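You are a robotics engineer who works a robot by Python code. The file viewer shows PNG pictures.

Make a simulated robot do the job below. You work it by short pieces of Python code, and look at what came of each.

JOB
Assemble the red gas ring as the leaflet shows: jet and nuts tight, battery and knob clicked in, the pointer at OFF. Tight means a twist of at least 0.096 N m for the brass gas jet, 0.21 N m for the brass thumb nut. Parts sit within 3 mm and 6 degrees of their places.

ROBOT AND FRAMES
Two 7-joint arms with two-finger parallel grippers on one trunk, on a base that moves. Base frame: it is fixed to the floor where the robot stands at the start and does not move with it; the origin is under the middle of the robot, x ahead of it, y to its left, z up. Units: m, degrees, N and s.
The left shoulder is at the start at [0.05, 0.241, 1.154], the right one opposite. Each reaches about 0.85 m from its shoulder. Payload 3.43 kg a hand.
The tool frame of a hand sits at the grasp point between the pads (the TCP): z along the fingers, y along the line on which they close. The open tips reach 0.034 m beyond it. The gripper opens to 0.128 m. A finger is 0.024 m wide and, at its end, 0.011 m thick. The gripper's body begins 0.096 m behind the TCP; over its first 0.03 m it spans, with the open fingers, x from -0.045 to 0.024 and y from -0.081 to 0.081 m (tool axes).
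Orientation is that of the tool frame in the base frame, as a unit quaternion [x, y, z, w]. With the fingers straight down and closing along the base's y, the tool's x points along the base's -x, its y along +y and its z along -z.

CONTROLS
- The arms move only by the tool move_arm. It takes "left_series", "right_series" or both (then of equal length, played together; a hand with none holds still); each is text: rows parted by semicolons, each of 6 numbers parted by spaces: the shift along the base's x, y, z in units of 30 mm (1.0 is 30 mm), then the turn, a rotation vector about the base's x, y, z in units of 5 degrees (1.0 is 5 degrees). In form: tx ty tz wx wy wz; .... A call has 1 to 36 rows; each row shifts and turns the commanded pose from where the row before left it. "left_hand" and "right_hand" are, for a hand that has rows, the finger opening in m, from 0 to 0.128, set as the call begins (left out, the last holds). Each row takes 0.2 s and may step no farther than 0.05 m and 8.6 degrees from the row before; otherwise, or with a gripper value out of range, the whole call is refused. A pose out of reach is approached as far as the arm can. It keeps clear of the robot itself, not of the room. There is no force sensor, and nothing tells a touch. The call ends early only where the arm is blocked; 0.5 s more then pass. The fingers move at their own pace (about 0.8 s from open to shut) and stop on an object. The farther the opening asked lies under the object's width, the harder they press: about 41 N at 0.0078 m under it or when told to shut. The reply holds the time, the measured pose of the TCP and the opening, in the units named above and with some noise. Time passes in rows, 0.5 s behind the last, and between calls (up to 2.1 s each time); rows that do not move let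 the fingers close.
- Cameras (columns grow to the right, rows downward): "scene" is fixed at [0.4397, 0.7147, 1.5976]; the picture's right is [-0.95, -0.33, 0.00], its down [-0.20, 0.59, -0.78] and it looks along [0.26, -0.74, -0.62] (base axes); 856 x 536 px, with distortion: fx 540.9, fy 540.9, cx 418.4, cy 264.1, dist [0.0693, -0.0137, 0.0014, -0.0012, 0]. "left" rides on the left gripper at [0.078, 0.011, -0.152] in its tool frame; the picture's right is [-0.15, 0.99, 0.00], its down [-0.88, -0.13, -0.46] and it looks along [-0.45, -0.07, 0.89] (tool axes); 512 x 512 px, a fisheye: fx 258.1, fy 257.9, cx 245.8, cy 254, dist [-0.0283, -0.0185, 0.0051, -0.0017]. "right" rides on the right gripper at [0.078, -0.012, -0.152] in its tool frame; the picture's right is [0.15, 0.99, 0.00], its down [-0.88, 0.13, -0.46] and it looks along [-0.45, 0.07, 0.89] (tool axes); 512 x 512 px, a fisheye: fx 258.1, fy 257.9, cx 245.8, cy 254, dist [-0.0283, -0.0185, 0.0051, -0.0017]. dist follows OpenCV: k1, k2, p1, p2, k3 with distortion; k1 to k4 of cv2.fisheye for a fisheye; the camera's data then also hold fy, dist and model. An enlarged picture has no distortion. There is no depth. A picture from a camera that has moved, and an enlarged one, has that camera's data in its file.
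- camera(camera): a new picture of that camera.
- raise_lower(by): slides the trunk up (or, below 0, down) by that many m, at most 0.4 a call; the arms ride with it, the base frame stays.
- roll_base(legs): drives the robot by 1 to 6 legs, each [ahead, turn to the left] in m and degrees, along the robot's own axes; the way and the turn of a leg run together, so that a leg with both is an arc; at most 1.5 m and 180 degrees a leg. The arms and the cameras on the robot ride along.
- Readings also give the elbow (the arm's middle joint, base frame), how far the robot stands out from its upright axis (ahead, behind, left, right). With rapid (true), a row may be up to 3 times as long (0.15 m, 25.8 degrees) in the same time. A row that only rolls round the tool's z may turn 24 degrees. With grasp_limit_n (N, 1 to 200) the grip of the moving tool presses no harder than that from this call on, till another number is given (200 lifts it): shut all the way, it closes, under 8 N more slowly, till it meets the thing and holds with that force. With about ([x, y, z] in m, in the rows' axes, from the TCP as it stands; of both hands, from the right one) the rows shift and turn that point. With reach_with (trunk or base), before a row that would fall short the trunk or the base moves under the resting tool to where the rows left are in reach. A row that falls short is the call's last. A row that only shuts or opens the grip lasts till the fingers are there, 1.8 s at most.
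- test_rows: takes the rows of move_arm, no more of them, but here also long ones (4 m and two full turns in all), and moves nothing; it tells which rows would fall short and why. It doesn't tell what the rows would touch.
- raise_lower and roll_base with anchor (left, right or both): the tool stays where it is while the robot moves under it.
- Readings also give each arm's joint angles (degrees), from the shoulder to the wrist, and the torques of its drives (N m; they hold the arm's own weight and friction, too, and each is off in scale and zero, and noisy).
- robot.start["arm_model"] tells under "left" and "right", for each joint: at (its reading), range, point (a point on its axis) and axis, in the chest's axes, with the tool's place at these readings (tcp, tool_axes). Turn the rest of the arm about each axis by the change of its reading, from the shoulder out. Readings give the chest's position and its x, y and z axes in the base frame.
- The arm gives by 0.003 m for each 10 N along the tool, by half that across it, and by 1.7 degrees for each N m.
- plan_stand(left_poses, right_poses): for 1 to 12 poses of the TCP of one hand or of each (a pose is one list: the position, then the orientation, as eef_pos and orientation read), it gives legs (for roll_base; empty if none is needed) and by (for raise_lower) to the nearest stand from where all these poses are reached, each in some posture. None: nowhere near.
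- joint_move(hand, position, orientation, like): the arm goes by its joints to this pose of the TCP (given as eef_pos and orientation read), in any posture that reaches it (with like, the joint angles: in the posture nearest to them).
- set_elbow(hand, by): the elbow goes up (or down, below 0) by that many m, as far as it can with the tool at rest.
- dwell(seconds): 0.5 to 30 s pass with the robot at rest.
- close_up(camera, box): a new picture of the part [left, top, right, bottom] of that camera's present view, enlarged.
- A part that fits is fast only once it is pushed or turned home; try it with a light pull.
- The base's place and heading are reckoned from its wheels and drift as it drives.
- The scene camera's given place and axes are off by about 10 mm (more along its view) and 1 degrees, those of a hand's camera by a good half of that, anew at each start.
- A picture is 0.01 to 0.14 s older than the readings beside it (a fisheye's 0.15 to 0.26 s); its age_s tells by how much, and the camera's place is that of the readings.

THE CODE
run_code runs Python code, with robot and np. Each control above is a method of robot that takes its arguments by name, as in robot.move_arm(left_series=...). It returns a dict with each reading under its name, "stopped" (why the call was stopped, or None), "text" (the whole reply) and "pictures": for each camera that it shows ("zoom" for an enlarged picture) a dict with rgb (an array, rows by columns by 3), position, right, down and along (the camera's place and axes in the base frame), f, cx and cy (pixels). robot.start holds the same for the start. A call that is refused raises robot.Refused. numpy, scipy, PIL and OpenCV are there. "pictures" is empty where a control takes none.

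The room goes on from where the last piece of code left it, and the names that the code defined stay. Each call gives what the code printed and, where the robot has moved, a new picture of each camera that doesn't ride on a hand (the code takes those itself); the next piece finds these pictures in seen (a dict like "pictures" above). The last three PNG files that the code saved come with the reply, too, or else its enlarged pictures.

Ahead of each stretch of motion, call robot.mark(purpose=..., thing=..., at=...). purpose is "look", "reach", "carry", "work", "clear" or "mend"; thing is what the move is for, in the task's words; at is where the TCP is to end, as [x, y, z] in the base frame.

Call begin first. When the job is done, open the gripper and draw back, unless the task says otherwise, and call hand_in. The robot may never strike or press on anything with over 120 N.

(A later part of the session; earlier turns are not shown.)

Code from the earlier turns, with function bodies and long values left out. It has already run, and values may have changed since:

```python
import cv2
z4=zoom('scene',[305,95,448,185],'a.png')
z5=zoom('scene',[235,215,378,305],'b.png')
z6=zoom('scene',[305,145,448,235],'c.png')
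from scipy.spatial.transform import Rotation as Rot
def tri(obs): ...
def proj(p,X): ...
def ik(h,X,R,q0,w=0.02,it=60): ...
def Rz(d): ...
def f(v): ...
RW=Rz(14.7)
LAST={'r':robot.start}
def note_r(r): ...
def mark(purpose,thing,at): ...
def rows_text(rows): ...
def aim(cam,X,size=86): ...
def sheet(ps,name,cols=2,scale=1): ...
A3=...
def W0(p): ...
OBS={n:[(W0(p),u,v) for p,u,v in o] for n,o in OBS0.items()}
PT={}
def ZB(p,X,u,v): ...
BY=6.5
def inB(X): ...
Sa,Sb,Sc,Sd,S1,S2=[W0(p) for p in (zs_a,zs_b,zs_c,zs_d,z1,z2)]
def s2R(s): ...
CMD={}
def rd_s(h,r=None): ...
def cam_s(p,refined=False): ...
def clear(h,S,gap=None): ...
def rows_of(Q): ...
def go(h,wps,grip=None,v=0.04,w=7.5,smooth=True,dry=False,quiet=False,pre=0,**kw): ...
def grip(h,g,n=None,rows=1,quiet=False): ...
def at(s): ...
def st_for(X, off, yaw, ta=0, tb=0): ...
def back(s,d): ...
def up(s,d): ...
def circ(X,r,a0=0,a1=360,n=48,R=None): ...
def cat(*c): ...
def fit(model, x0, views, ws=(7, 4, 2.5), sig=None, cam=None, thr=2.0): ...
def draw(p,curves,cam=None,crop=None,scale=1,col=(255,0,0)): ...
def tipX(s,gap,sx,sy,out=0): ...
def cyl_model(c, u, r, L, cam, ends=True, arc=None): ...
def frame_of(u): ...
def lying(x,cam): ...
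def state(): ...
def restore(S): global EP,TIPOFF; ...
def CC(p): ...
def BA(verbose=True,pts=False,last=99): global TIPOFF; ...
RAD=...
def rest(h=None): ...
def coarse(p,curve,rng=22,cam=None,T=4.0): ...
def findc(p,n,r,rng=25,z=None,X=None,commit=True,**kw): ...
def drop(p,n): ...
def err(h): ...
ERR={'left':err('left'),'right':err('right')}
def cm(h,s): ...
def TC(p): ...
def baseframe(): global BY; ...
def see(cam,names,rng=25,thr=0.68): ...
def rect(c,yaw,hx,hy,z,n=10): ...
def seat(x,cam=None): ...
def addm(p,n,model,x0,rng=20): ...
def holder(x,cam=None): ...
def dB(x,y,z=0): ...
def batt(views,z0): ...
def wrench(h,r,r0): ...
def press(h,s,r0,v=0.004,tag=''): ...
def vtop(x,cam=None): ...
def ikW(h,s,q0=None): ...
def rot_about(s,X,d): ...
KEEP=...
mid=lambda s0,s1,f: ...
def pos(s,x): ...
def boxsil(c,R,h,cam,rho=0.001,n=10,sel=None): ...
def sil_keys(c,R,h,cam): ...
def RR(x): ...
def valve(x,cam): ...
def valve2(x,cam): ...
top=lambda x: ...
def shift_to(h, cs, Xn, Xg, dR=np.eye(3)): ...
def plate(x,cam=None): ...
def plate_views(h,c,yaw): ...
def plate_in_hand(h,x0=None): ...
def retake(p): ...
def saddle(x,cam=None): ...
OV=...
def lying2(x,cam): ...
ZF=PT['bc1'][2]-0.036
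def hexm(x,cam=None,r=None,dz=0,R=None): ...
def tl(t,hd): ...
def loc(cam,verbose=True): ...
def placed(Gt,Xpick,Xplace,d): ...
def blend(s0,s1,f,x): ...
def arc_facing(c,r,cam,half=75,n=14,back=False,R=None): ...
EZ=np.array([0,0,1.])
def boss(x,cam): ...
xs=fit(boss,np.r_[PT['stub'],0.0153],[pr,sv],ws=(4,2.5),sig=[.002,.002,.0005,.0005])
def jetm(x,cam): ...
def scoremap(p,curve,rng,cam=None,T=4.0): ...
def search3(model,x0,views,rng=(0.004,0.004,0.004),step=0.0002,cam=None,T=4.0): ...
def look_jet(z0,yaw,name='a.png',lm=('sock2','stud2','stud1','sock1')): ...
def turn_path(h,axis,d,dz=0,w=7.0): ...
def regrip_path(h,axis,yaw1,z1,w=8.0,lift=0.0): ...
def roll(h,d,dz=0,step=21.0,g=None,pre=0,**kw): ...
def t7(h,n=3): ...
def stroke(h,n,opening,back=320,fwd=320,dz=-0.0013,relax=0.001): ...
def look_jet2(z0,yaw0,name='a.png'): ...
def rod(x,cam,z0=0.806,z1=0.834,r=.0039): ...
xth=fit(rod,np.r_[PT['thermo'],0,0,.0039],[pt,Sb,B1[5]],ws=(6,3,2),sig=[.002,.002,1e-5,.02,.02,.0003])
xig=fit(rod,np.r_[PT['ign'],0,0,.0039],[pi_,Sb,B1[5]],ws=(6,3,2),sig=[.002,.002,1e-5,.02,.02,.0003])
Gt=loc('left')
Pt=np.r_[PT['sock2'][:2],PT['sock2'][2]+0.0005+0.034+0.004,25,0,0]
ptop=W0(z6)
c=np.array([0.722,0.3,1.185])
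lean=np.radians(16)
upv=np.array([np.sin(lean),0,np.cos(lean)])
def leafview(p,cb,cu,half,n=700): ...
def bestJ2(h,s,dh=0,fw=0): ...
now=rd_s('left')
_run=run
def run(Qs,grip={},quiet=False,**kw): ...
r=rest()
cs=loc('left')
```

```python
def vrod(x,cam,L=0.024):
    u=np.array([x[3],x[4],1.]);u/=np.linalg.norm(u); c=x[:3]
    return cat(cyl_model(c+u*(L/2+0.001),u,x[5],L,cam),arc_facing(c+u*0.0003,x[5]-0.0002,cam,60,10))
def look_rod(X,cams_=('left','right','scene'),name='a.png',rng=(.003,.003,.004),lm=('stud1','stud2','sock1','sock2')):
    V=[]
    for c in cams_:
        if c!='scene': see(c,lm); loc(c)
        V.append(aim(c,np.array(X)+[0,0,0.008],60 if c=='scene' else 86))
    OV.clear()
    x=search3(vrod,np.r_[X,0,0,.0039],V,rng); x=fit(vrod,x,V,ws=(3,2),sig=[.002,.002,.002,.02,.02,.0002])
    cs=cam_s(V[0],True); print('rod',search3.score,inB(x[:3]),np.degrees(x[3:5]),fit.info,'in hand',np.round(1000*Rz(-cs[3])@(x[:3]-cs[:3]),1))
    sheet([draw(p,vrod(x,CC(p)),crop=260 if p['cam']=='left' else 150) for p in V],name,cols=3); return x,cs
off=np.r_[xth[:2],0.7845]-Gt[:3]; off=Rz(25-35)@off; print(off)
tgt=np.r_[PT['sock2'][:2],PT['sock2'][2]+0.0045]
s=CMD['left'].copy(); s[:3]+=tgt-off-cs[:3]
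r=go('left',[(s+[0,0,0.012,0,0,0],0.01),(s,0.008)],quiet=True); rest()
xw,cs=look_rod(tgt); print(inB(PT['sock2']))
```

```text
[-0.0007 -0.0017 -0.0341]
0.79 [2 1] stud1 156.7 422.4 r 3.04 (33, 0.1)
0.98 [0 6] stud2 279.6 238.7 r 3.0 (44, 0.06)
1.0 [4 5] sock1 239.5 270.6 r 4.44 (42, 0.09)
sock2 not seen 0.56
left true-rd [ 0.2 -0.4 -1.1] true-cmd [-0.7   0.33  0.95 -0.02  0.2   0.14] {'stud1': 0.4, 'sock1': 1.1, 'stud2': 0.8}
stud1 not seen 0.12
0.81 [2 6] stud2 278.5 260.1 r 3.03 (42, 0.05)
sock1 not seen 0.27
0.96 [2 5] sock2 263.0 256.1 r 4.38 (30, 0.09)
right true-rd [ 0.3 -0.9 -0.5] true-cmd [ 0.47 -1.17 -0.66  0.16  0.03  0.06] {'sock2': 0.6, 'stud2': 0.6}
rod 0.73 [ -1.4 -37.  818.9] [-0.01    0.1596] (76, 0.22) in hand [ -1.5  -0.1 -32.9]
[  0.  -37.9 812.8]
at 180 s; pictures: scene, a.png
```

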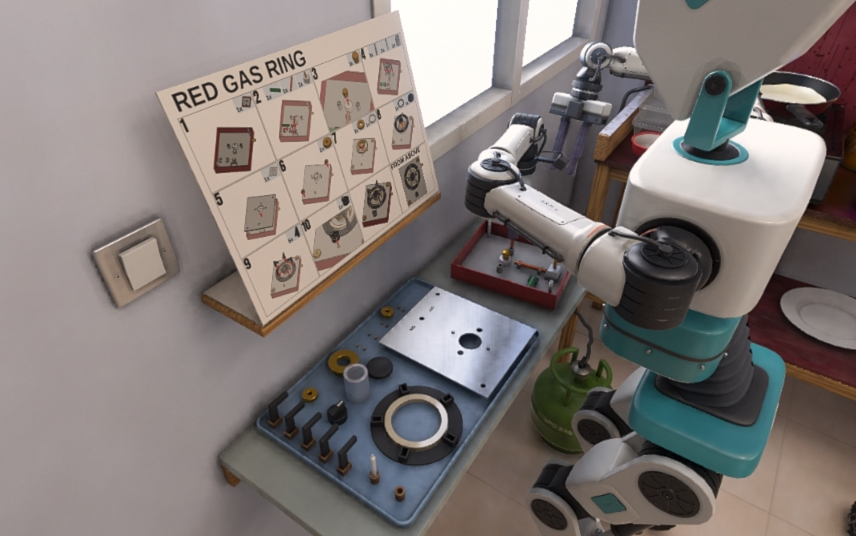

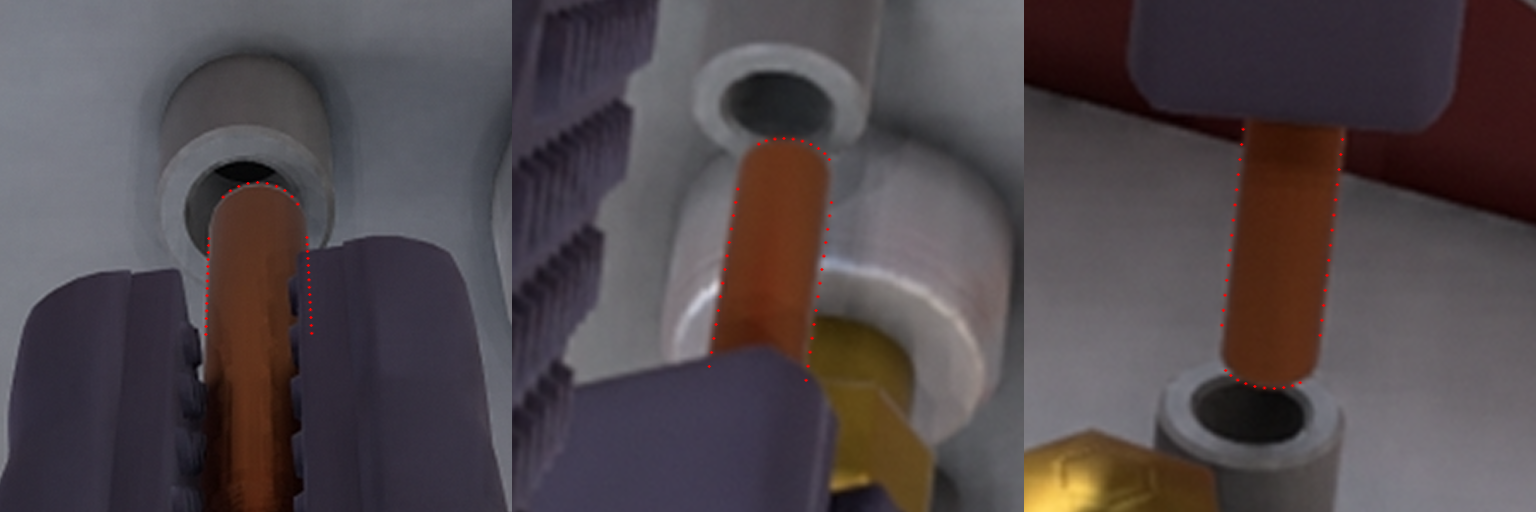

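```python
def insert(h,sA,depth,first=0.004,v=0.005,over=0.0015):
    r0=go(h,[sA],v=0.004,quiet=True)
    r=press(h,up(sA,-first),r0,v=0.002,tag='enter')
    if wrench(h,r,r0)[2]<-3.5 and (rd_s(h)-CMD[h])[2]-(rd_s(h,r0)-sA)[2]>0.0012: print('caught on the rim'); return r0,False
    r=press(h,up(sA,-depth-over),r0,v=v,tag='seat'); return r0,True
sA=shift_to('left',cs,xw[:3],np.r_[PT['sock2'][:2],PT['sock2'][2]+0.0018])
r0,ok=insert('left',sA,PT['sock2'][2]+0.0018-ZF,first=0.0045,over=0.001)
rest(); pr=aim('right',PT['sock2']+[0,0,0.01]); sv=aim('scene',PT['sock2']+[0,0,0.01],60); sheet([pr,sv],'b.png')
```

```text
enter cmd z 0.8421 rd-cmd [-1.2 -0.8  0.8 -0.   0.   0. ] F [ 0.2 -0.3 -0.6] gap 0.0067 t7 0.01 None
seat cmd z 0.8248 rd-cmd [-0.6 -1.4  2.9 -0.1 -0.  -0. ] F [ 0.3 -0.7 -4.4] gap 0.0067 t7 0.01 None
at 184 s; pictures: scene, b.png
```

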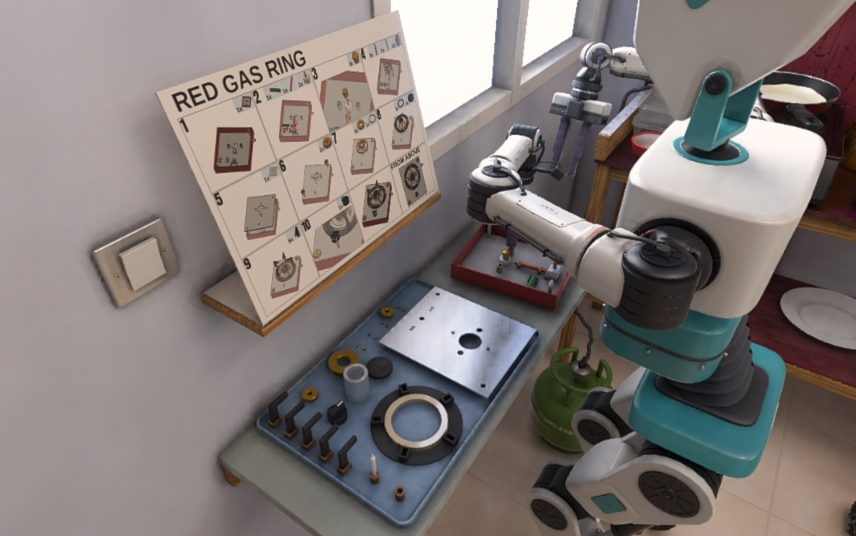

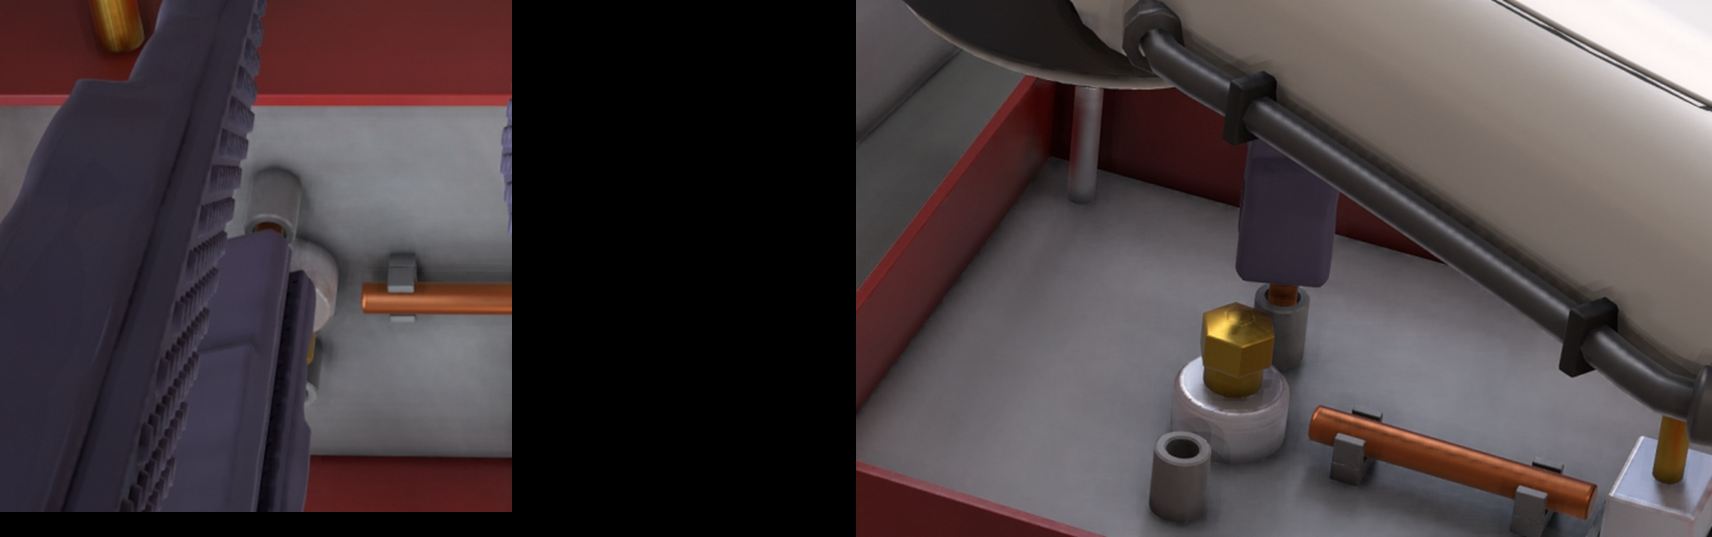

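```python
mark('clear','thermocouple',at(up(CMD['left'],0.06)))
grip('left',0.02,quiet=True)
Gig=np.r_[xig[:2],0.819,25,0,0]
s0=CMD['left'].copy()
ERR['left']=np.array([-0.0005,0.0005,0,0,0,0])
wl=[(up(s0,0.062),0.025),[0.645,-0.10,0.90,25,0,0],[0.59,0.34,0.895,25,0,0],(cm('left',up(Gig,0.06)),0.03),(cm('left',up(Gig,0.042)),0.02)]
mark('reach','igniter',at(Gig))
r=go('left',wl); rest()
see('left',['tube','burner','nut2']); OV.clear(); cs=loc('left')
pi_=aim('left',np.r_[xig[:2],0.825],100)
xi2=fit(rod,xig,[pi_,Sb],ws=(6,3,2),sig=[.002,.002,1e-5,.002,.002,.0003]); print(xi2,fit.info)
KEEP['pr_top']=aim('left',[0.66,0.435,0.82],130)
Gig[:2]=xi2[:2]
r=go('left',[cm('left',Gig)],v=0.012,quiet=True); r=grip('left',0.0,n=20); rest()
see('left',['tube','burner']); OV.clear(); Gt=loc('left')
sv=aim('scene',[0.66,-0.2,0.83],70)
sheet([pi_,aim('left',np.r_[xig[:2],0.82],100),sv],'a.png',cols=3)
```

```text
left t 189.6 stopped None 
 cmd [ 0.5837  0.4376  0.861  25.      0.      0.    ] 
 rd  [ 0.5819  0.4379  0.8609 24.7983  0.0387 -0.1079] gap 0.0196 
 q [87.4, 98.9, -89.7, 110.7, -90.3, 87.6, -141.3] tq [4.59, -0.67, 6.36, 1.13, -0.07, 0.11, 0.04] elbow [0.284  0.492  1.1433] chest z 1.1428
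0.99 [-2 -2] tube 297.3 221.5 r 21.98 (44, 0.08)
burner not seen 0.68
0.93 [-3 -3] nut2 288.4 220.1 r 13.96 (36, 0.1)
left true-rd [0.5 0.8 0.3] true-cmd [-1.02  0.88  0.46 -0.2   0.24  0.01] {'tube': 0.3, 'nut2': 0.7}
[ 0.5832  0.4381  0.8544 -0.0019 -0.0023  0.0039] (54, 0.06)
left t 192.8 stopped None 
 cmd [ 0.5842  0.4372  0.8185 25.      0.      0.    ] 
 rd  [ 0.5834  0.438   0.8185 25.3689  0.0392 -0.1076] gap 0.0068 
 q [83.1, 97.7, -93.6, 109.9, -92.7, 79.8, -140.3] tq [4.84, 0.69, 6.29, 1.37, 0.02, 0.11, 0.03] elbow [0.2925 0.4908 1.1447] chest z 1.1428
0.99 [ 3 -4] tube 312.8 210.3 r 21.87 (40, 0.11)
0.68 [ 2 -4] burner 317.4 207.2 r 29.86 (29, 0.31)
left true-rd [ 0.7 -0.1  0.9] true-cmd [ 0.08  0.7   0.89  0.18  0.24 -0.  ] {'burner': 0.9, 'tube': 0.3}
at 193 s; pictures: scene
```

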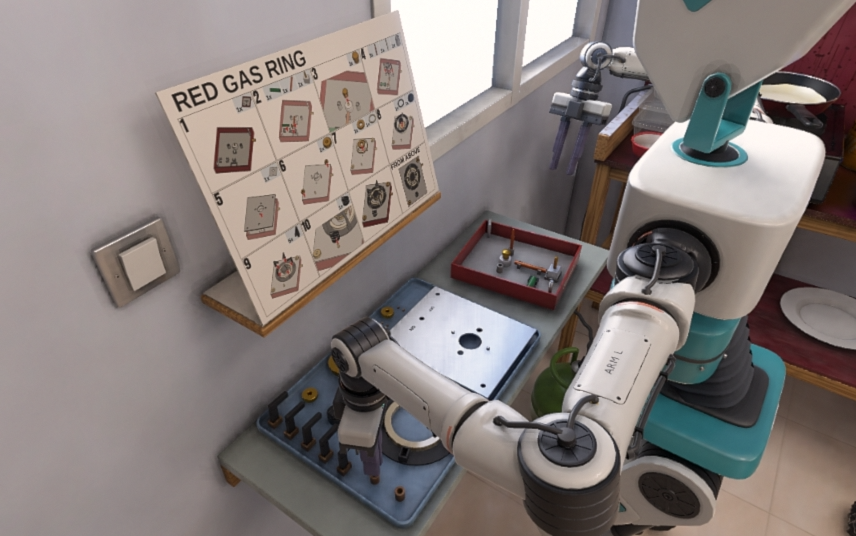

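```python
_sheet=sheet; CNT=[0]
def sheet(ps,name=None,cols=2,scale=1):
    CNT[0]+=1; _sheet(ps,'v%03d.png'%CNT[0],cols,scale)
G0=CMD['left'].copy(); off=np.r_[xi2[:2],0.7857]-Gt[:3]
tgt=np.r_[PT['sock1'][:2],PT['sock1'][2]+0.004]
ERR['left']=np.array([-0.0005,0.0,0.0008,0,0,0])
Pt=np.r_[tgt-off,25,0,0]
wl=[(up(G0,0.028),0.012),[0.585,0.33,0.895,25,0,0],[0.65,-0.06,0.90,25,0,0],(cm('left',up(Pt,0.025)),0.03),(cm('left',Pt),0.012)]
mark('carry','igniter',at(up(Pt,-0.022)))
r=go('left',wl); rest()
xw,cs=look_rod(tgt,('left','right'),lm=('stud1','stud2','sock1')); print(inB(PT['sock1']))
```

```text
left t 198.2 stopped None 
 cmd [ 0.6636 -0.1438  0.8497 25.      0.      0.    ] 
 rd  [ 0.6633 -0.1429  0.8524 25.2548  0.0391 -0.1077] gap 0.0068 
 q [87.5, 0.6, -90.3, 82.5, -92.5, 89.3, -70.8] tq [14.14, -0.44, 6.19, 1.39, -0.03, 0.02, 0.0] elbow [0.6131 0.1533 1.1264] chest z 1.1404
0.99 [5 0] stud1 204.5 328.1 r 3.0 (41, 0.08)
0.95 [-4  3] stud2 291.0 237.0 r 2.99 (47, 0.04)
sock1 not seen 0.57
left true-rd [ 0.5 -0.2 -1. ] true-cmd [0.21 0.83 1.94 0.21 0.13 0.03] {'stud1': 1.8, 'stud2': 1.2}
stud1 not seen 0.12
0.76 [2 6] stud2 278.6 260.3 r 3.02 (40, 0.05)
0.84 [1 5] sock1 266.9 253.4 r 4.71 (30, 0.08)
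right true-rd [ 0.4 -0.9 -0.6] true-cmd [ 0.44 -1.21 -0.77  0.15  0.03  0.03] {'sock1': 1.2, 'stud2': 0.4}
rod 0.67 [  1.5  38.1 816.8] [0.2306 0.2601] (59, 0.09) in hand [ -0.5  -0.1 -34.8]
[  0.1  37.9 812.7]
at 199 s; pictures: scene, v001.png
```

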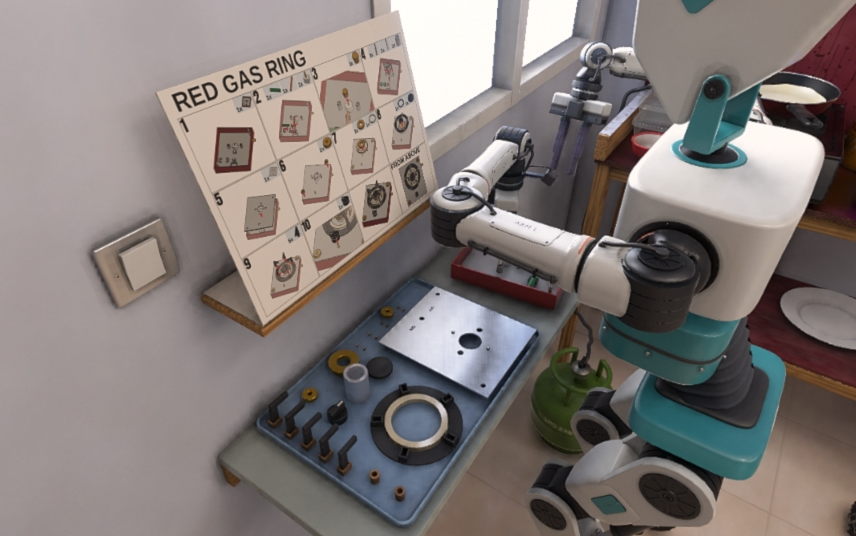

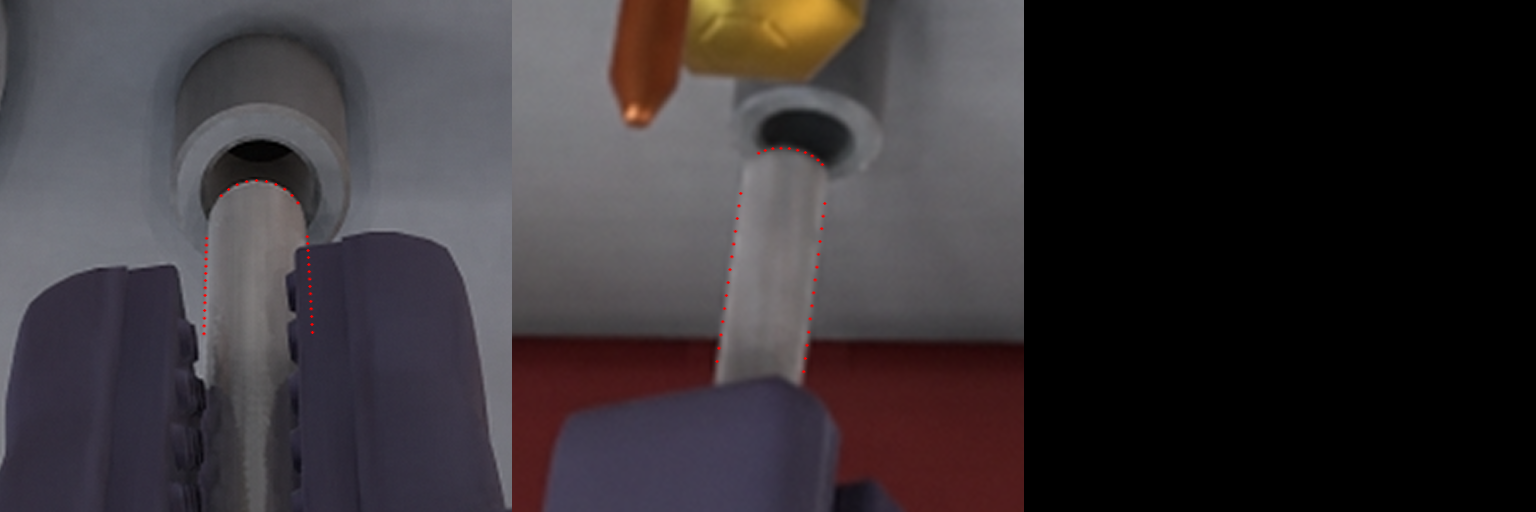

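```python
sA=shift_to('left',cs,xw[:3],np.r_[PT['sock1'][:2],PT['sock1'][2]+0.0018])
r0,ok=insert('left',sA,PT['sock1'][2]+0.0018-ZF,first=0.0045,over=0.001)
if ok:
    mark('clear','igniter',at(up(CMD['left'],0.06)))
    grip('left',0.02,quiet=True)
    go('left',[up(CMD['left'],0.05)],v=0.025,quiet=True)
    Gtu=st_for(PT['tube']-[0,0,0.018],[0,0,-0.005],0,22,0); print(clear('left',[Gtu,back(Gtu,0.04),up(Gtu,0.03)],0.056))
    ERR['left']=np.array([0.0,0.0007,0.0,0,0,0])
    wl=[[0.655,-0.04,0.90,20,*tl(5,20)],[0.68,0.25,0.89,3,*tl(20,3)],(cm('left',back(Gtu,0.04)),0.03)]
    Q=go('left',wl,dry=True,grip=0.058)
    mark('reach','mixing tube',at(Gtu))
    r=go('left',wl,grip=0.058); rest()
    see('left',['tube','burner','nut2','nut1']); cs=loc('left'); sheet(OV,cols=4); OV.clear()
    sheet([aim('left',PT['tube'],120),aim('scene',[0.66,-0.18,0.83],70)])
```

```text
enter cmd z 0.8429 rd-cmd [-0.1  0.8  1.5  0.4  0.1  0. ] F [ 0.1 -0.1  1.2] gap 0.0068 t7 -0.03 None
seat cmd z 0.8256 rd-cmd [-0.   0.3  2.1  0.3  0.4  0.2] F [-2.2 -1.3 -0.9] gap 0.0068 t7 0.05 None
{'shelf': 28, 'leaf1': 38, 'table': 37}
rows 15 clear {'shelf': 21, 'leaf1': 29} every row is in reach
left t 206.4 stopped None 
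 cmd [ 0.7028  0.3197  0.8585  0.     22.      0.    ] 
 rd  [ 0.7029  0.321   0.8609  0.1894 21.865  -0.0496] gap 0.0578 
 q [83.9, 86.3, -91.1, 121.9, -108.6, 67.0, -138.3] tq [6.92, -0.41, 5.71, 1.07, -0.35, -0.22, 0.01] elbow [0.353  0.4892 1.1446] chest z 1.1488
0.99 [0 2] tube 257.2 264.6 r 21.97 (46, 0.1)
burner not seen 0.43
nut2 not seen 0.27
0.9 [1 0] nut1 296.7 243.4 r 14.03 (30, 0.12)
left true-rd [ 0.  -0.1  0.2] true-cmd [ 0.51  1.06  2.69  0.17  0.13 -0.04] {'nut1': 0.3, 'tube': 0.1}
at 207 s; pictures: scene, v002.png, v003.png
```

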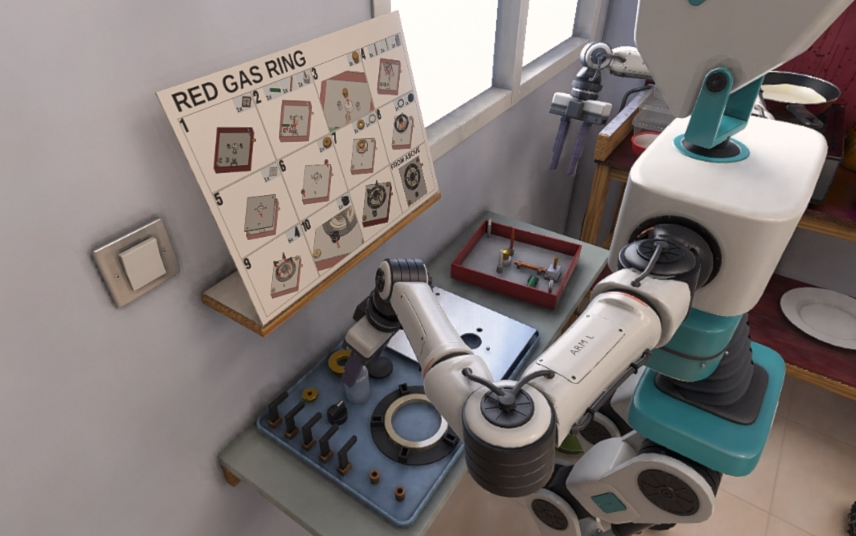

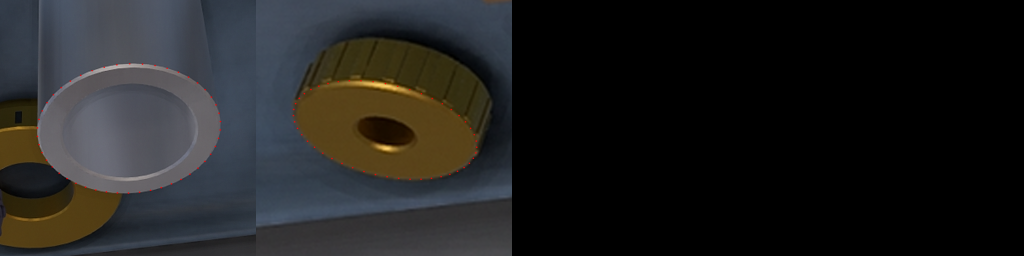

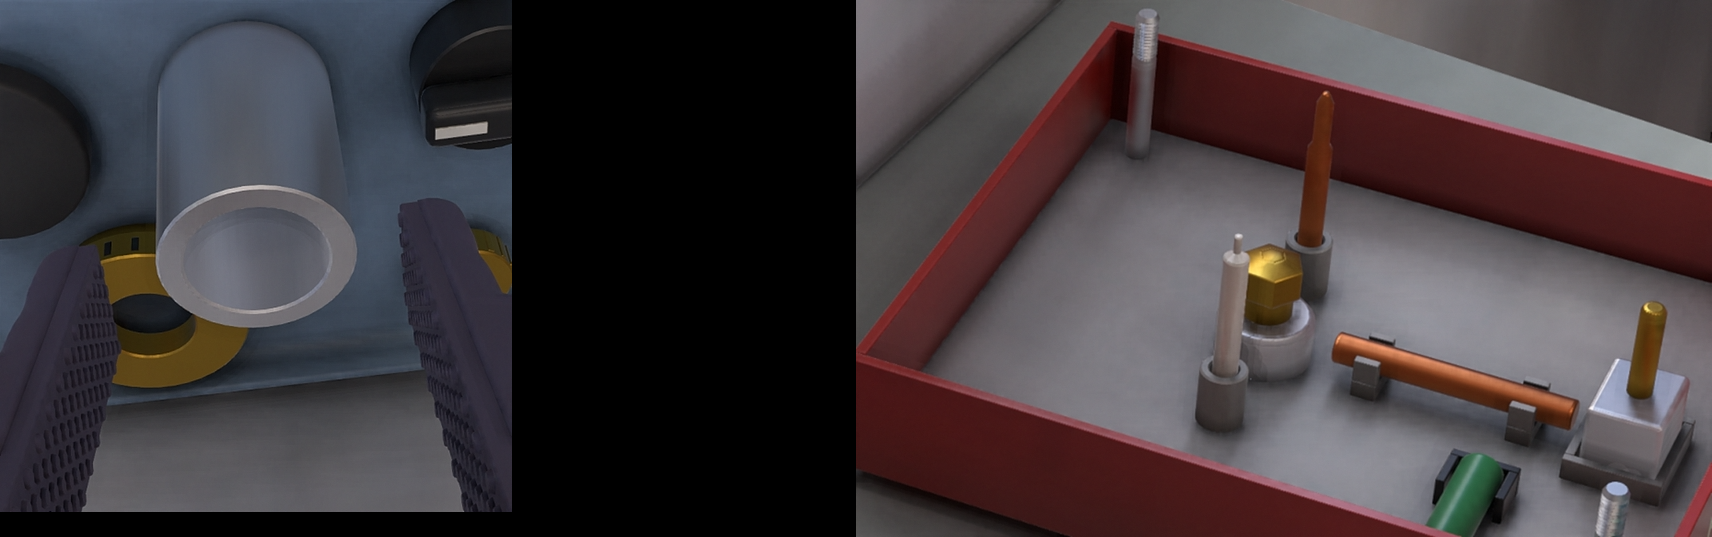

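```python
sv=aim('scene',[0.66,-0.18,0.83],70)
print(ZB(sv,PT['sock2'],1326-856,94),ZB(sv,PT['sock1'],1239-856,237),PT['thermo'],PT['ign'],ZF)
r=go('left',[cm('left',Gtu)],v=0.012,quiet=True); r=grip('left',0.0,n=25); rest()
see('left',['nut1','burner','nut2']); OV.clear(); Gt=loc('left')
Tb_=PT['tube']-[0,0,0.059]
def tubem(x,cam):
    u=np.array([x[3],x[4],1.]);u/=np.linalg.norm(u); c=x[:3]; F=Rot.from_rotvec(np.cross(EZ,u)).as_matrix()
    return cat(cyl_model(c+u*0.014,u,.022,.026,cam),arc_facing(c+u*0.0004,.0218,cam,70,16,R=F),circ(c+u*x[5],.0218,n=36,R=F))
p=aim('left',PT['tube']-[0,0,0.025],120)
xw=fit(tubem,np.r_[Tb_,0,0,0.059],[p],ws=(8,4,2),sig=[.002,.002,.0005,.01,.01,.002]); print(xw,fit.info,Tb_)
sheet([draw(p,tubem(xw,CC(p)))],cols=1)
TUH=xw[5]; Tb_=xw[:3]
G0=CMD['left'].copy()
Ptu=placed(Gt,Tb_,np.r_[PT['stub'][:2],ZF],BY-90); Ptu[3:]=rot_about(G0,Tb_,BY-90)[3:]
ERR['left']=np.array([0.0005,0.0005,0.001,0,0,0])
wl=[(up(G0,0.03)+[-0.006,0,0,0,0,0],0.015),blend(G0,Ptu,0.15,[0.685,0.22,0.895]),blend(G0,Ptu,0.65,[0.665,-0.02,0.922]),cm('left',up(Ptu,0.088)),(cm('left',up(Ptu,0.065)),0.015),(cm('left',up(Ptu,0.022)),0.015)]
Q=go('left',wl,dry=True)
```

```text
[ 0.6702 -0.2192  0.8691] [ 0.6611 -0.144   0.8631] [0.5324 0.4385 0.8607] [0.5831 0.4382 0.8544] 0.7938104258602715
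left t 209.6 stopped None 
 cmd [ 0.7173  0.3194  0.8187  0.     22.      0.    ] 
 rd  [ 0.7169  0.3198  0.8196  0.3052 22.0761  0.1169] gap 0.0434 
 q [79.2, 82.6, -93.6, 117.6, -113.4, 61.2, -136.3] tq [7.92, 0.6, 6.16, 1.87, -0.38, -0.06, -0.01] elbow [0.3735 0.4822 1.134 ] chest z 1.1488
0.9 [ 1 -2] nut1 305.8 230.9 r 14.02 (35, 0.25)
burner not seen 0.22
nut2 not seen 0.34
left true-rd [0.3 0.  0.7] true-cmd [-0.01  0.35  1.67  0.27  0.2   0.04] {'nut1': 0.6}
[ 0.7158  0.3194  0.7845 -0.0104  0.0057  0.0597] (74, 0.13) [0.7159 0.3204 0.785 ]
rows 22 clear {'shelf': 8, 'leaf1': 13, 'table': 35} left hand would fall short: row 17, 18 (row 17: joint 7 at its end (1 is at the shoulder); short by 0.019 m and 3.0 degrees; another posture of the arm reaches the last pose; with reach_with the robot looks for a place from which the rows are in reach)
at 210 s; pictures: scene, v004.png
```

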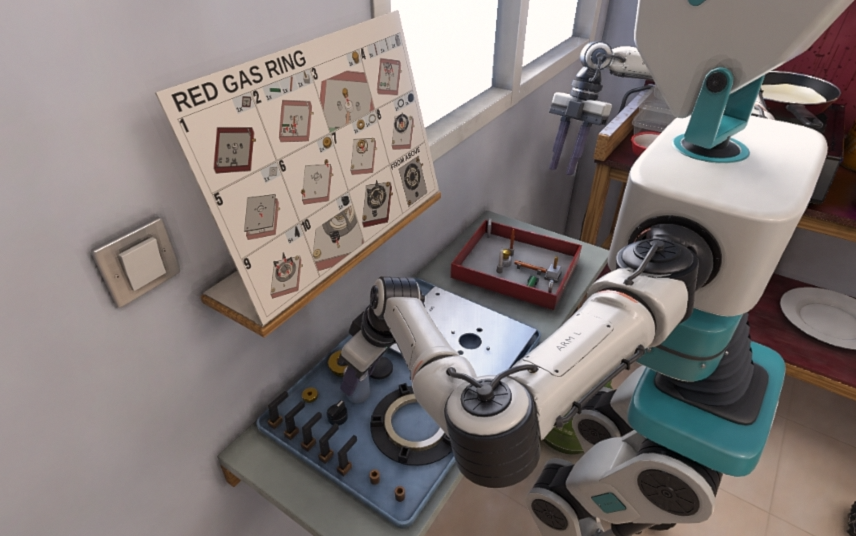

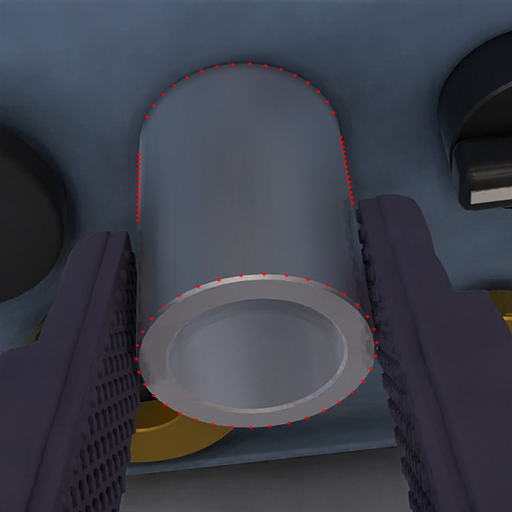

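```python
Ptu=placed(Gt,Tb_,np.r_[PT['stub'][:2],ZF],-60); Ptu[3:]=rot_about(G0,Tb_,-60)[3:]
wl=[(up(G0,0.03)+[-0.01,0,0,0,0,0],0.015),blend(G0,Ptu,0.1,[0.665,0.22,0.89]),blend(G0,Ptu,0.6,[0.65,-0.02,0.92]),cm('left',up(Ptu,0.088)),(cm('left',up(Ptu,0.065)),0.015),(cm('left',up(Ptu,0.023)),0.015)]
Q=go('left',wl,dry=True)
mark('carry','mixing tube',at(Ptu))
r=go('left',wl); rest()
see('left',['stud1','stud2']); cs=loc('left'); see('right',['stud1','stud2']); loc('right'); OV.clear()
X=np.r_[PT['stub'][:2],ZF+0.023]
V=[aim('left',X+[0,0,0.02],125),aim('right',X+[0,0,0.02],86),aim('scene',X+[0,0,0.02],70)]
x=search3(tubem,np.r_[X,0,0,TUH],V[:2]); xw=fit(tubem,x,V[:2],ws=(3,2),sig=[.002,.002,.002,.02,.02,.0003]); print(search3.score,inB(xw[:3]),np.degrees(xw[3:5]),fit.info)
sheet([draw(p,tubem(xw,CC(p))) for p in V],cols=3)
```

```text
rows 22 clear {'shelf': 36, 'table': 35} every row is in reach
left t 215.0 stopped None 
 cmd [  0.6666  -0.1829   0.8517 -60.      11.     -19.0526] 
 rd  [  0.6658  -0.1846   0.8539 -59.7399  10.8509 -18.9743] gap 0.0434 
 q [86.0, 9.8, -93.9, 100.4, -107.3, 68.0, -144.0] tq [13.97, -1.92, 6.83, 0.73, -0.41, -0.34, -0.06] elbow [0.6102 0.2037 1.124 ] chest z 1.1491
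0.95 [-5  1] stud1 378.7 414.0 r 3.0 (44, 0.08)
stud2 not seen 0.43
left true-rd [ 0.8  0.5 -0.3] true-cmd [ 0.21 -1.35  1.6   0.31  0.02 -0.04] {'stud1': 1.6}
stud1 not seen 0.13
0.79 [3 6] stud2 278.7 260.4 r 3.01 (41, 0.07)
right true-rd [ 0.3 -1.  -0.5] true-cmd [ 0.44 -1.17 -0.59  0.15  0.02  0.07] {'stud2': 1.2}
0.72 [ -0.8  -1.4 817.4] [ 0.8515 -0.2587] (90, 0.42)
at 215 s; pictures: scene
```

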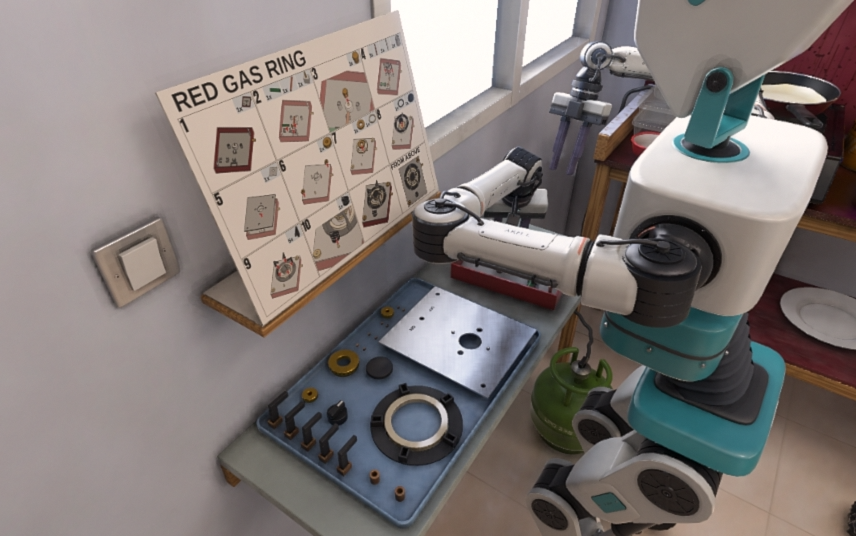

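```python
sheet([draw(p,cat(tubem(xw,CC(p)),arc_facing(np.r_[PT['stub'][:2],ZF],.0155,CC(p)))) for p in V[:2]],scale=1.5)
print(np.round(1000*Rz(-cs[3])@(xw[:3]-cs[:3]),1),np.round(1000*Rz(-Gt[3])@(Tb_-Gt[:3]),1))
```

```text
[ -2.   -0.4 -35.9] [ -1.4  -0.3 -35.9]
at 215 s; pictures: v006.png
```

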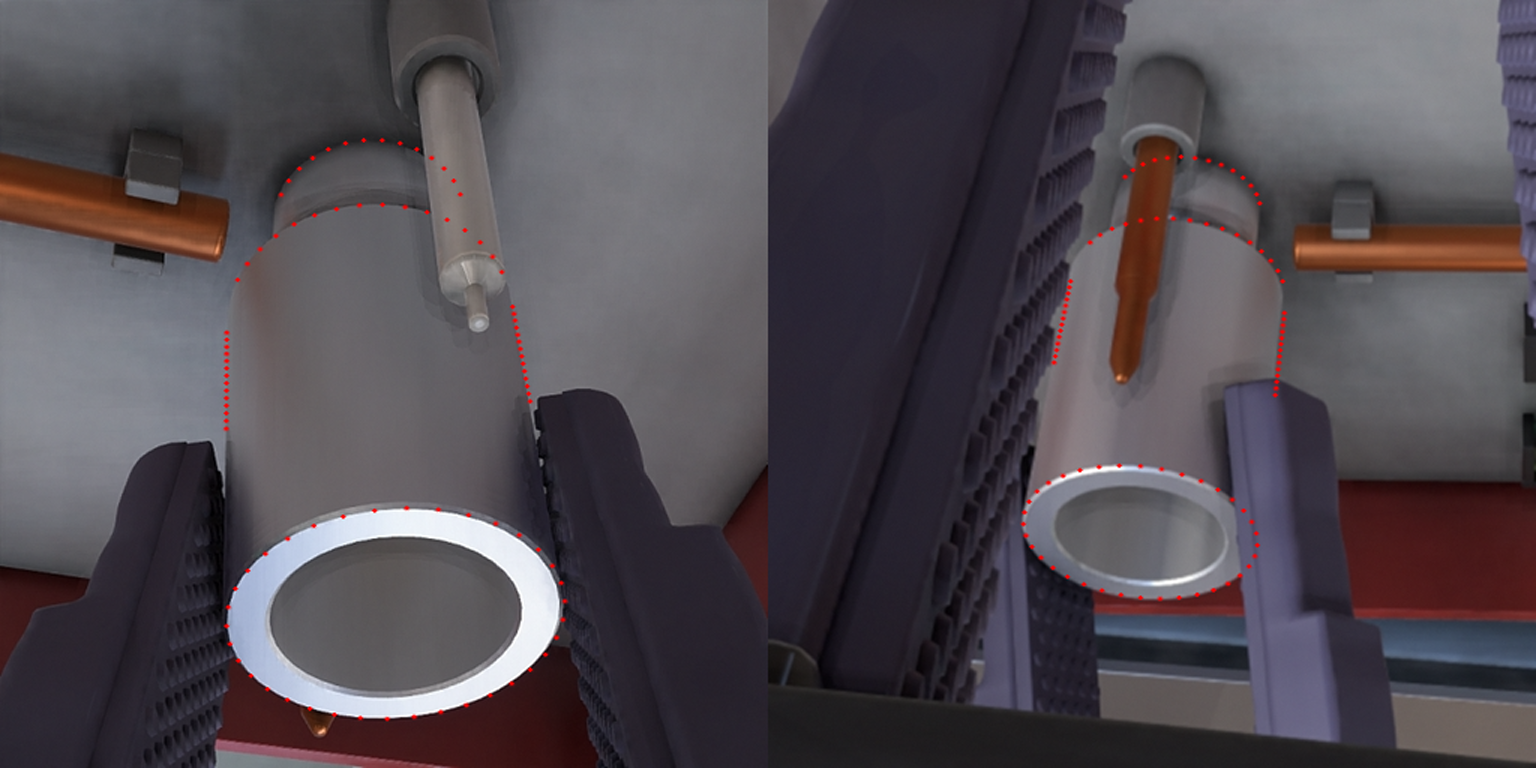

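```python
sA=shift_to('left',cs,xw[:3],np.r_[xs[:2],0.8098+0.002])
r0,ok=insert('left',sA,0.8118-ZF,first=0.006,over=0.0015)
rest(); see('left',['stud1']); cs=loc('left'); see('right',['stud2']); loc('right'); OV.clear()
X=np.r_[PT['stub'][:2],ZF]
V=[aim('left',X+[0,0,0.025],125),aim('right',X+[0,0,0.025],86)]
x=search3(tubem,np.r_[X,0,0,TUH],V); xw=fit(tubem,x,V,ws=(3,2),sig=[.002,.002,.002,.02,.02,.0003]); print(search3.score,inB(xw[:3]),np.degrees(xw[3:5]),fit.info)
sheet([draw(p,tubem(xw,CC(p))) for p in V])
```

```text
enter cmd z 0.8401 rd-cmd [-0.8 -1.2  2.   0.4 -0.1 -0.1] F [0.1 0.4 0.2] gap 0.0434 t7 0.02 None
seat cmd z 0.8266 rd-cmd [-0.3 -1.2  3.7  0.2  0.1 -0.2] F [-0.9  1.6 -2.8] gap 0.0434 t7 -0.05 None
0.9 [-2  1] stud1 326.1 420.6 r 2.99 (45, 0.04)
left true-rd [ 0.3  0.5 -0.1] true-cmd [-0.11 -0.73  3.55  0.26  0.23 -0.35] {'stud1': 0.7}
0.81 [2 6] stud2 278.6 260.5 r 3.01 (42, 0.05)
right true-rd [ 0.3 -0.9 -0.4] true-cmd [ 0.38 -1.24 -0.64  0.15  0.02  0.08] {'stud2': 1.2}
0.72 [  0.    0.8 794.3] [ 0.1211 -0.4221] (104, 0.17)
at 219 s; pictures: scene, v007.png
```

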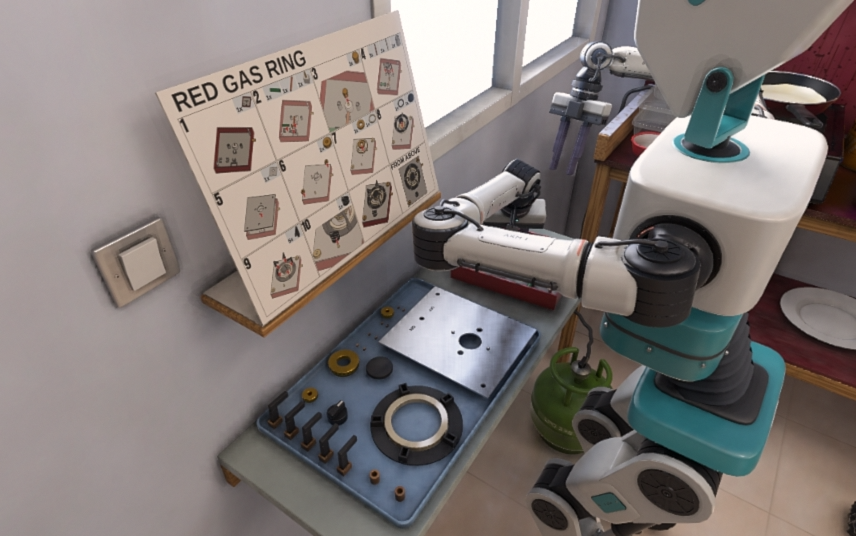

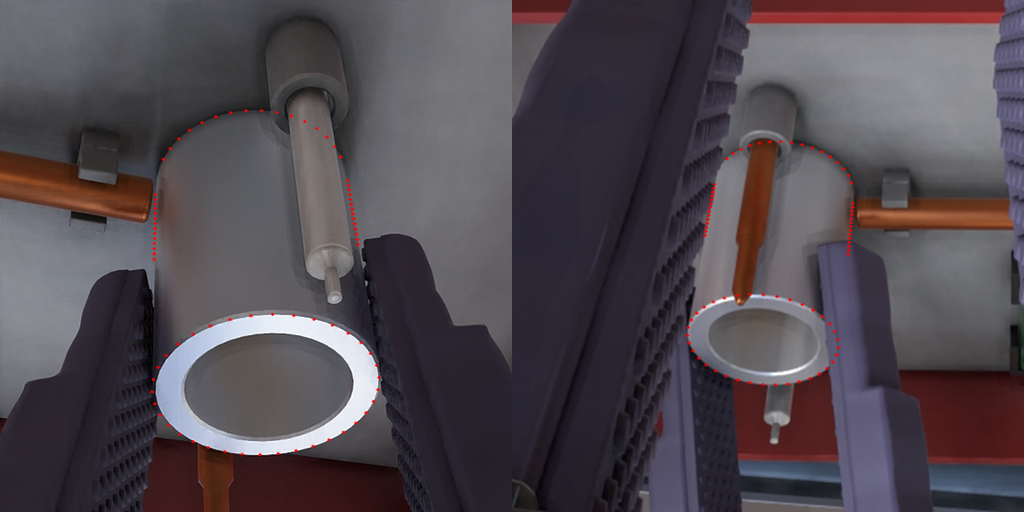

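```python
go('left',[CMD['left']+dB(0,-0.6,1.0)],smooth=False,quiet=True)
mark('clear','mixing tube',at(up(CMD['left'],0.07)))
grip('left',0.056,quiet=True)
Gn2=st_for(PT['nut2']-[0,0,0.005],[0.007,0,-0.001],0,33,0); print(PT['nut2'],PT['nut1'])
s0=CMD['left'].copy()
wl=[(up(s0,0.065),0.02),[0.655,0.0,0.91,-35,*tl(25,-35)],[0.69,0.28,0.885,-3,*tl(31,-3)],(back(Gn2,0.045),0.03)]
Q=go('left',wl,dry=True)
r=go('left',wl)
for db in (0,-0.005,-0.008):
    Gp=np.r_[0.5988,0.1035+db,0.8048,-90.3,0,0]
    wr=[[0.62,-0.25,0.93,-230,0,8],[0.60,-0.02,0.90,-125,0,0],up(Gp,0.035),Gp]
    Q=go('right',wr,dry=True,w=8.2,grip=0.10)
```

```text
[0.7834 0.3763 0.798 ] [0.7985 0.1185 0.7978]
rows 22 clear {'shelf': 36} every row is in reach
left t 224.5 stopped None 
 cmd [ 0.7653  0.3763  0.8337  0.     33.      0.    ] 
 rd  [ 0.7649  0.3775  0.836   0.0794 32.8411 -0.1943] gap 0.0566 
 q [76.5, 86.8, -92.4, 110.4, -115.6, 47.0, -143.6] tq [7.0, 1.78, 6.53, 1.63, -0.4, -0.36, 0.01] elbow [0.3501 0.488  1.1375] chest z 1.1491
rows 26 clear {'shelf': 33, 'leaf1': 36, 'table': 25} right hand would fall short: row 25 (row 25: the arm would meet the robot's body; short by 0.006 m and 1.0 degrees; the last pose is in reach with the trunk moved by -0.05 m; with reach_with the robot looks for a place from which the rows are in reach)
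rows 26 clear {'shelf': 33, 'leaf1': 36, 'table': 25} every row is in reach
rows 26 clear {'shelf': 33, 'leaf1': 36, 'table': 25} every row is in reach
at 225 s; pictures: scene
```

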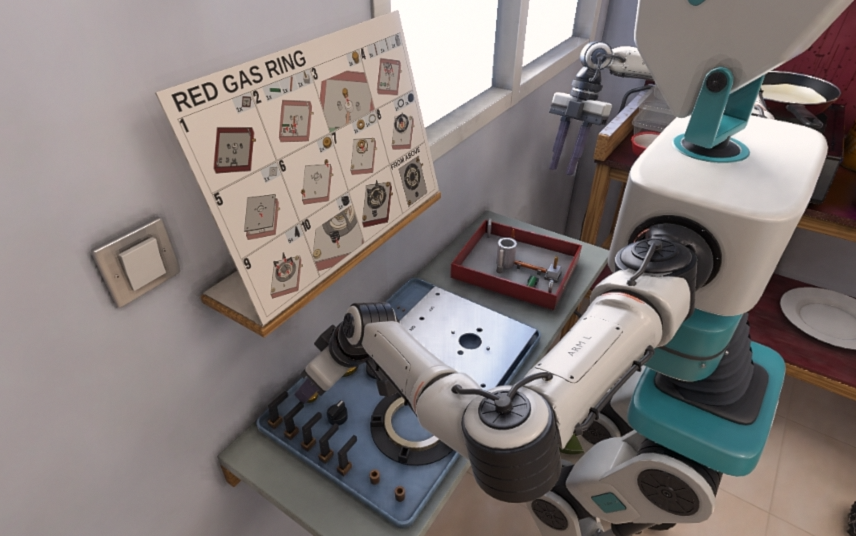

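```python
rest(); see('right',['stud2']); loc('right'); OV.clear()
PT['tube2']=np.r_[PT['stub'][:2],ZF+TUH]; RAD['tube2']=.0218
see('right',['tube2'],rng=8); see('scene',['tube2','stud1','stud2'],rng=8)
PT['tube2'],e=tri([(CC(p),u,v) for p,u,v in OBS['tube2']]); print(inB(PT['tube2']),e)
SV4=aim('scene',[0.63,-0.18,0.83],100); sheet([SV4],cols=1); OV.clear()
for n in('tube',): RAD.pop(n,None)
Gp=np.r_[0.5988,0.1035-0.006,0.8048,-90.3,0,0]
wr=[[0.62,-0.25,0.93,-230,0,8],[0.60,-0.02,0.90,-125,0,0],up(Gp,0.03)]
mark('reach','top plate',at(Gp))
r=go('right',wr,w=8.2,grip=0.102); rest()
see('right',['stud1','nut1','burner','tube2']); cs=loc('right'); OV.clear()
V=plate_views('right',[0.5988,0.1035,0.804],-0.3)+[aim('scene',[0.62,0.07,0.804],130)]
x=search3(plate,np.r_[0.5988,0.1035,0.804,-0.3,0,0],V[:2],rng=(.003,.003,.0002)); xP=fit(plate,x,V,ws=(5,3,2),sig=[.005,.005,.0005,2,.2,.2]); print(xP,fit.info)
sheet([draw(p,plate(xP)) for p in V[:5]],cols=3)
```

```text
0.84 [2 6] stud2 278.6 260.1 r 3.03 (38, 0.07)
right true-rd [ 0.3 -1.  -0.4] true-cmd [ 0.41 -1.09 -0.58  0.16  0.02  0.06] {'stud2': 1.2}
0.95 [ 2 -1] tube2 267.5 240.6 r 21.95 (35, 0.19)
1.0 [1 1] tube2 431.2 267.3 r 21.53 (28, 0.04)
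0.98 [1 0] stud1 431.0 266.2 r 3.02 (47, 0.06)
0.78 [ 1 -2] stud2 429.2 265.9 r 2.87 (47, 0.07)
[ -0.6  -0.  853.3] [0.0, 0.0]
right t 230.6 stopped None 
 cmd [  0.5988   0.0975   0.8348 -90.3      0.       0.    ] 
 rd  [  0.6002   0.0975   0.8349 -90.1628   0.1607   0.0205] gap 0.1014 
 q [89.4, -17.1, -97.5, 75.0, -88.7, 82.8, 0.2] tq [11.34, 0.24, 6.24, -0.63, -0.07, 0.1, -0.15] elbow [ 0.5802 -0.2011  1.1419] chest z 1.1491
stud1 not seen 0.13
0.92 [-6  1] nut1 189.8 276.0 r 14.01 (35, 0.07)
0.98 [-7  3] burner 208.1 354.0 r 29.85 (38, 0.15)
tube2 not seen 0.39
right true-rd [ 0.2 -0.1  0.9] true-cmd [ 1.93 -0.44  1.12  0.05  0.14 -0.11] {'nut1': 0.5, 'burner': 1.4}
[ 0.6006  0.1026  0.8044 -0.278  -0.2003  0.0135] (266, 0.34)
at 231 s; pictures: scene, v008.png, v009.png
```

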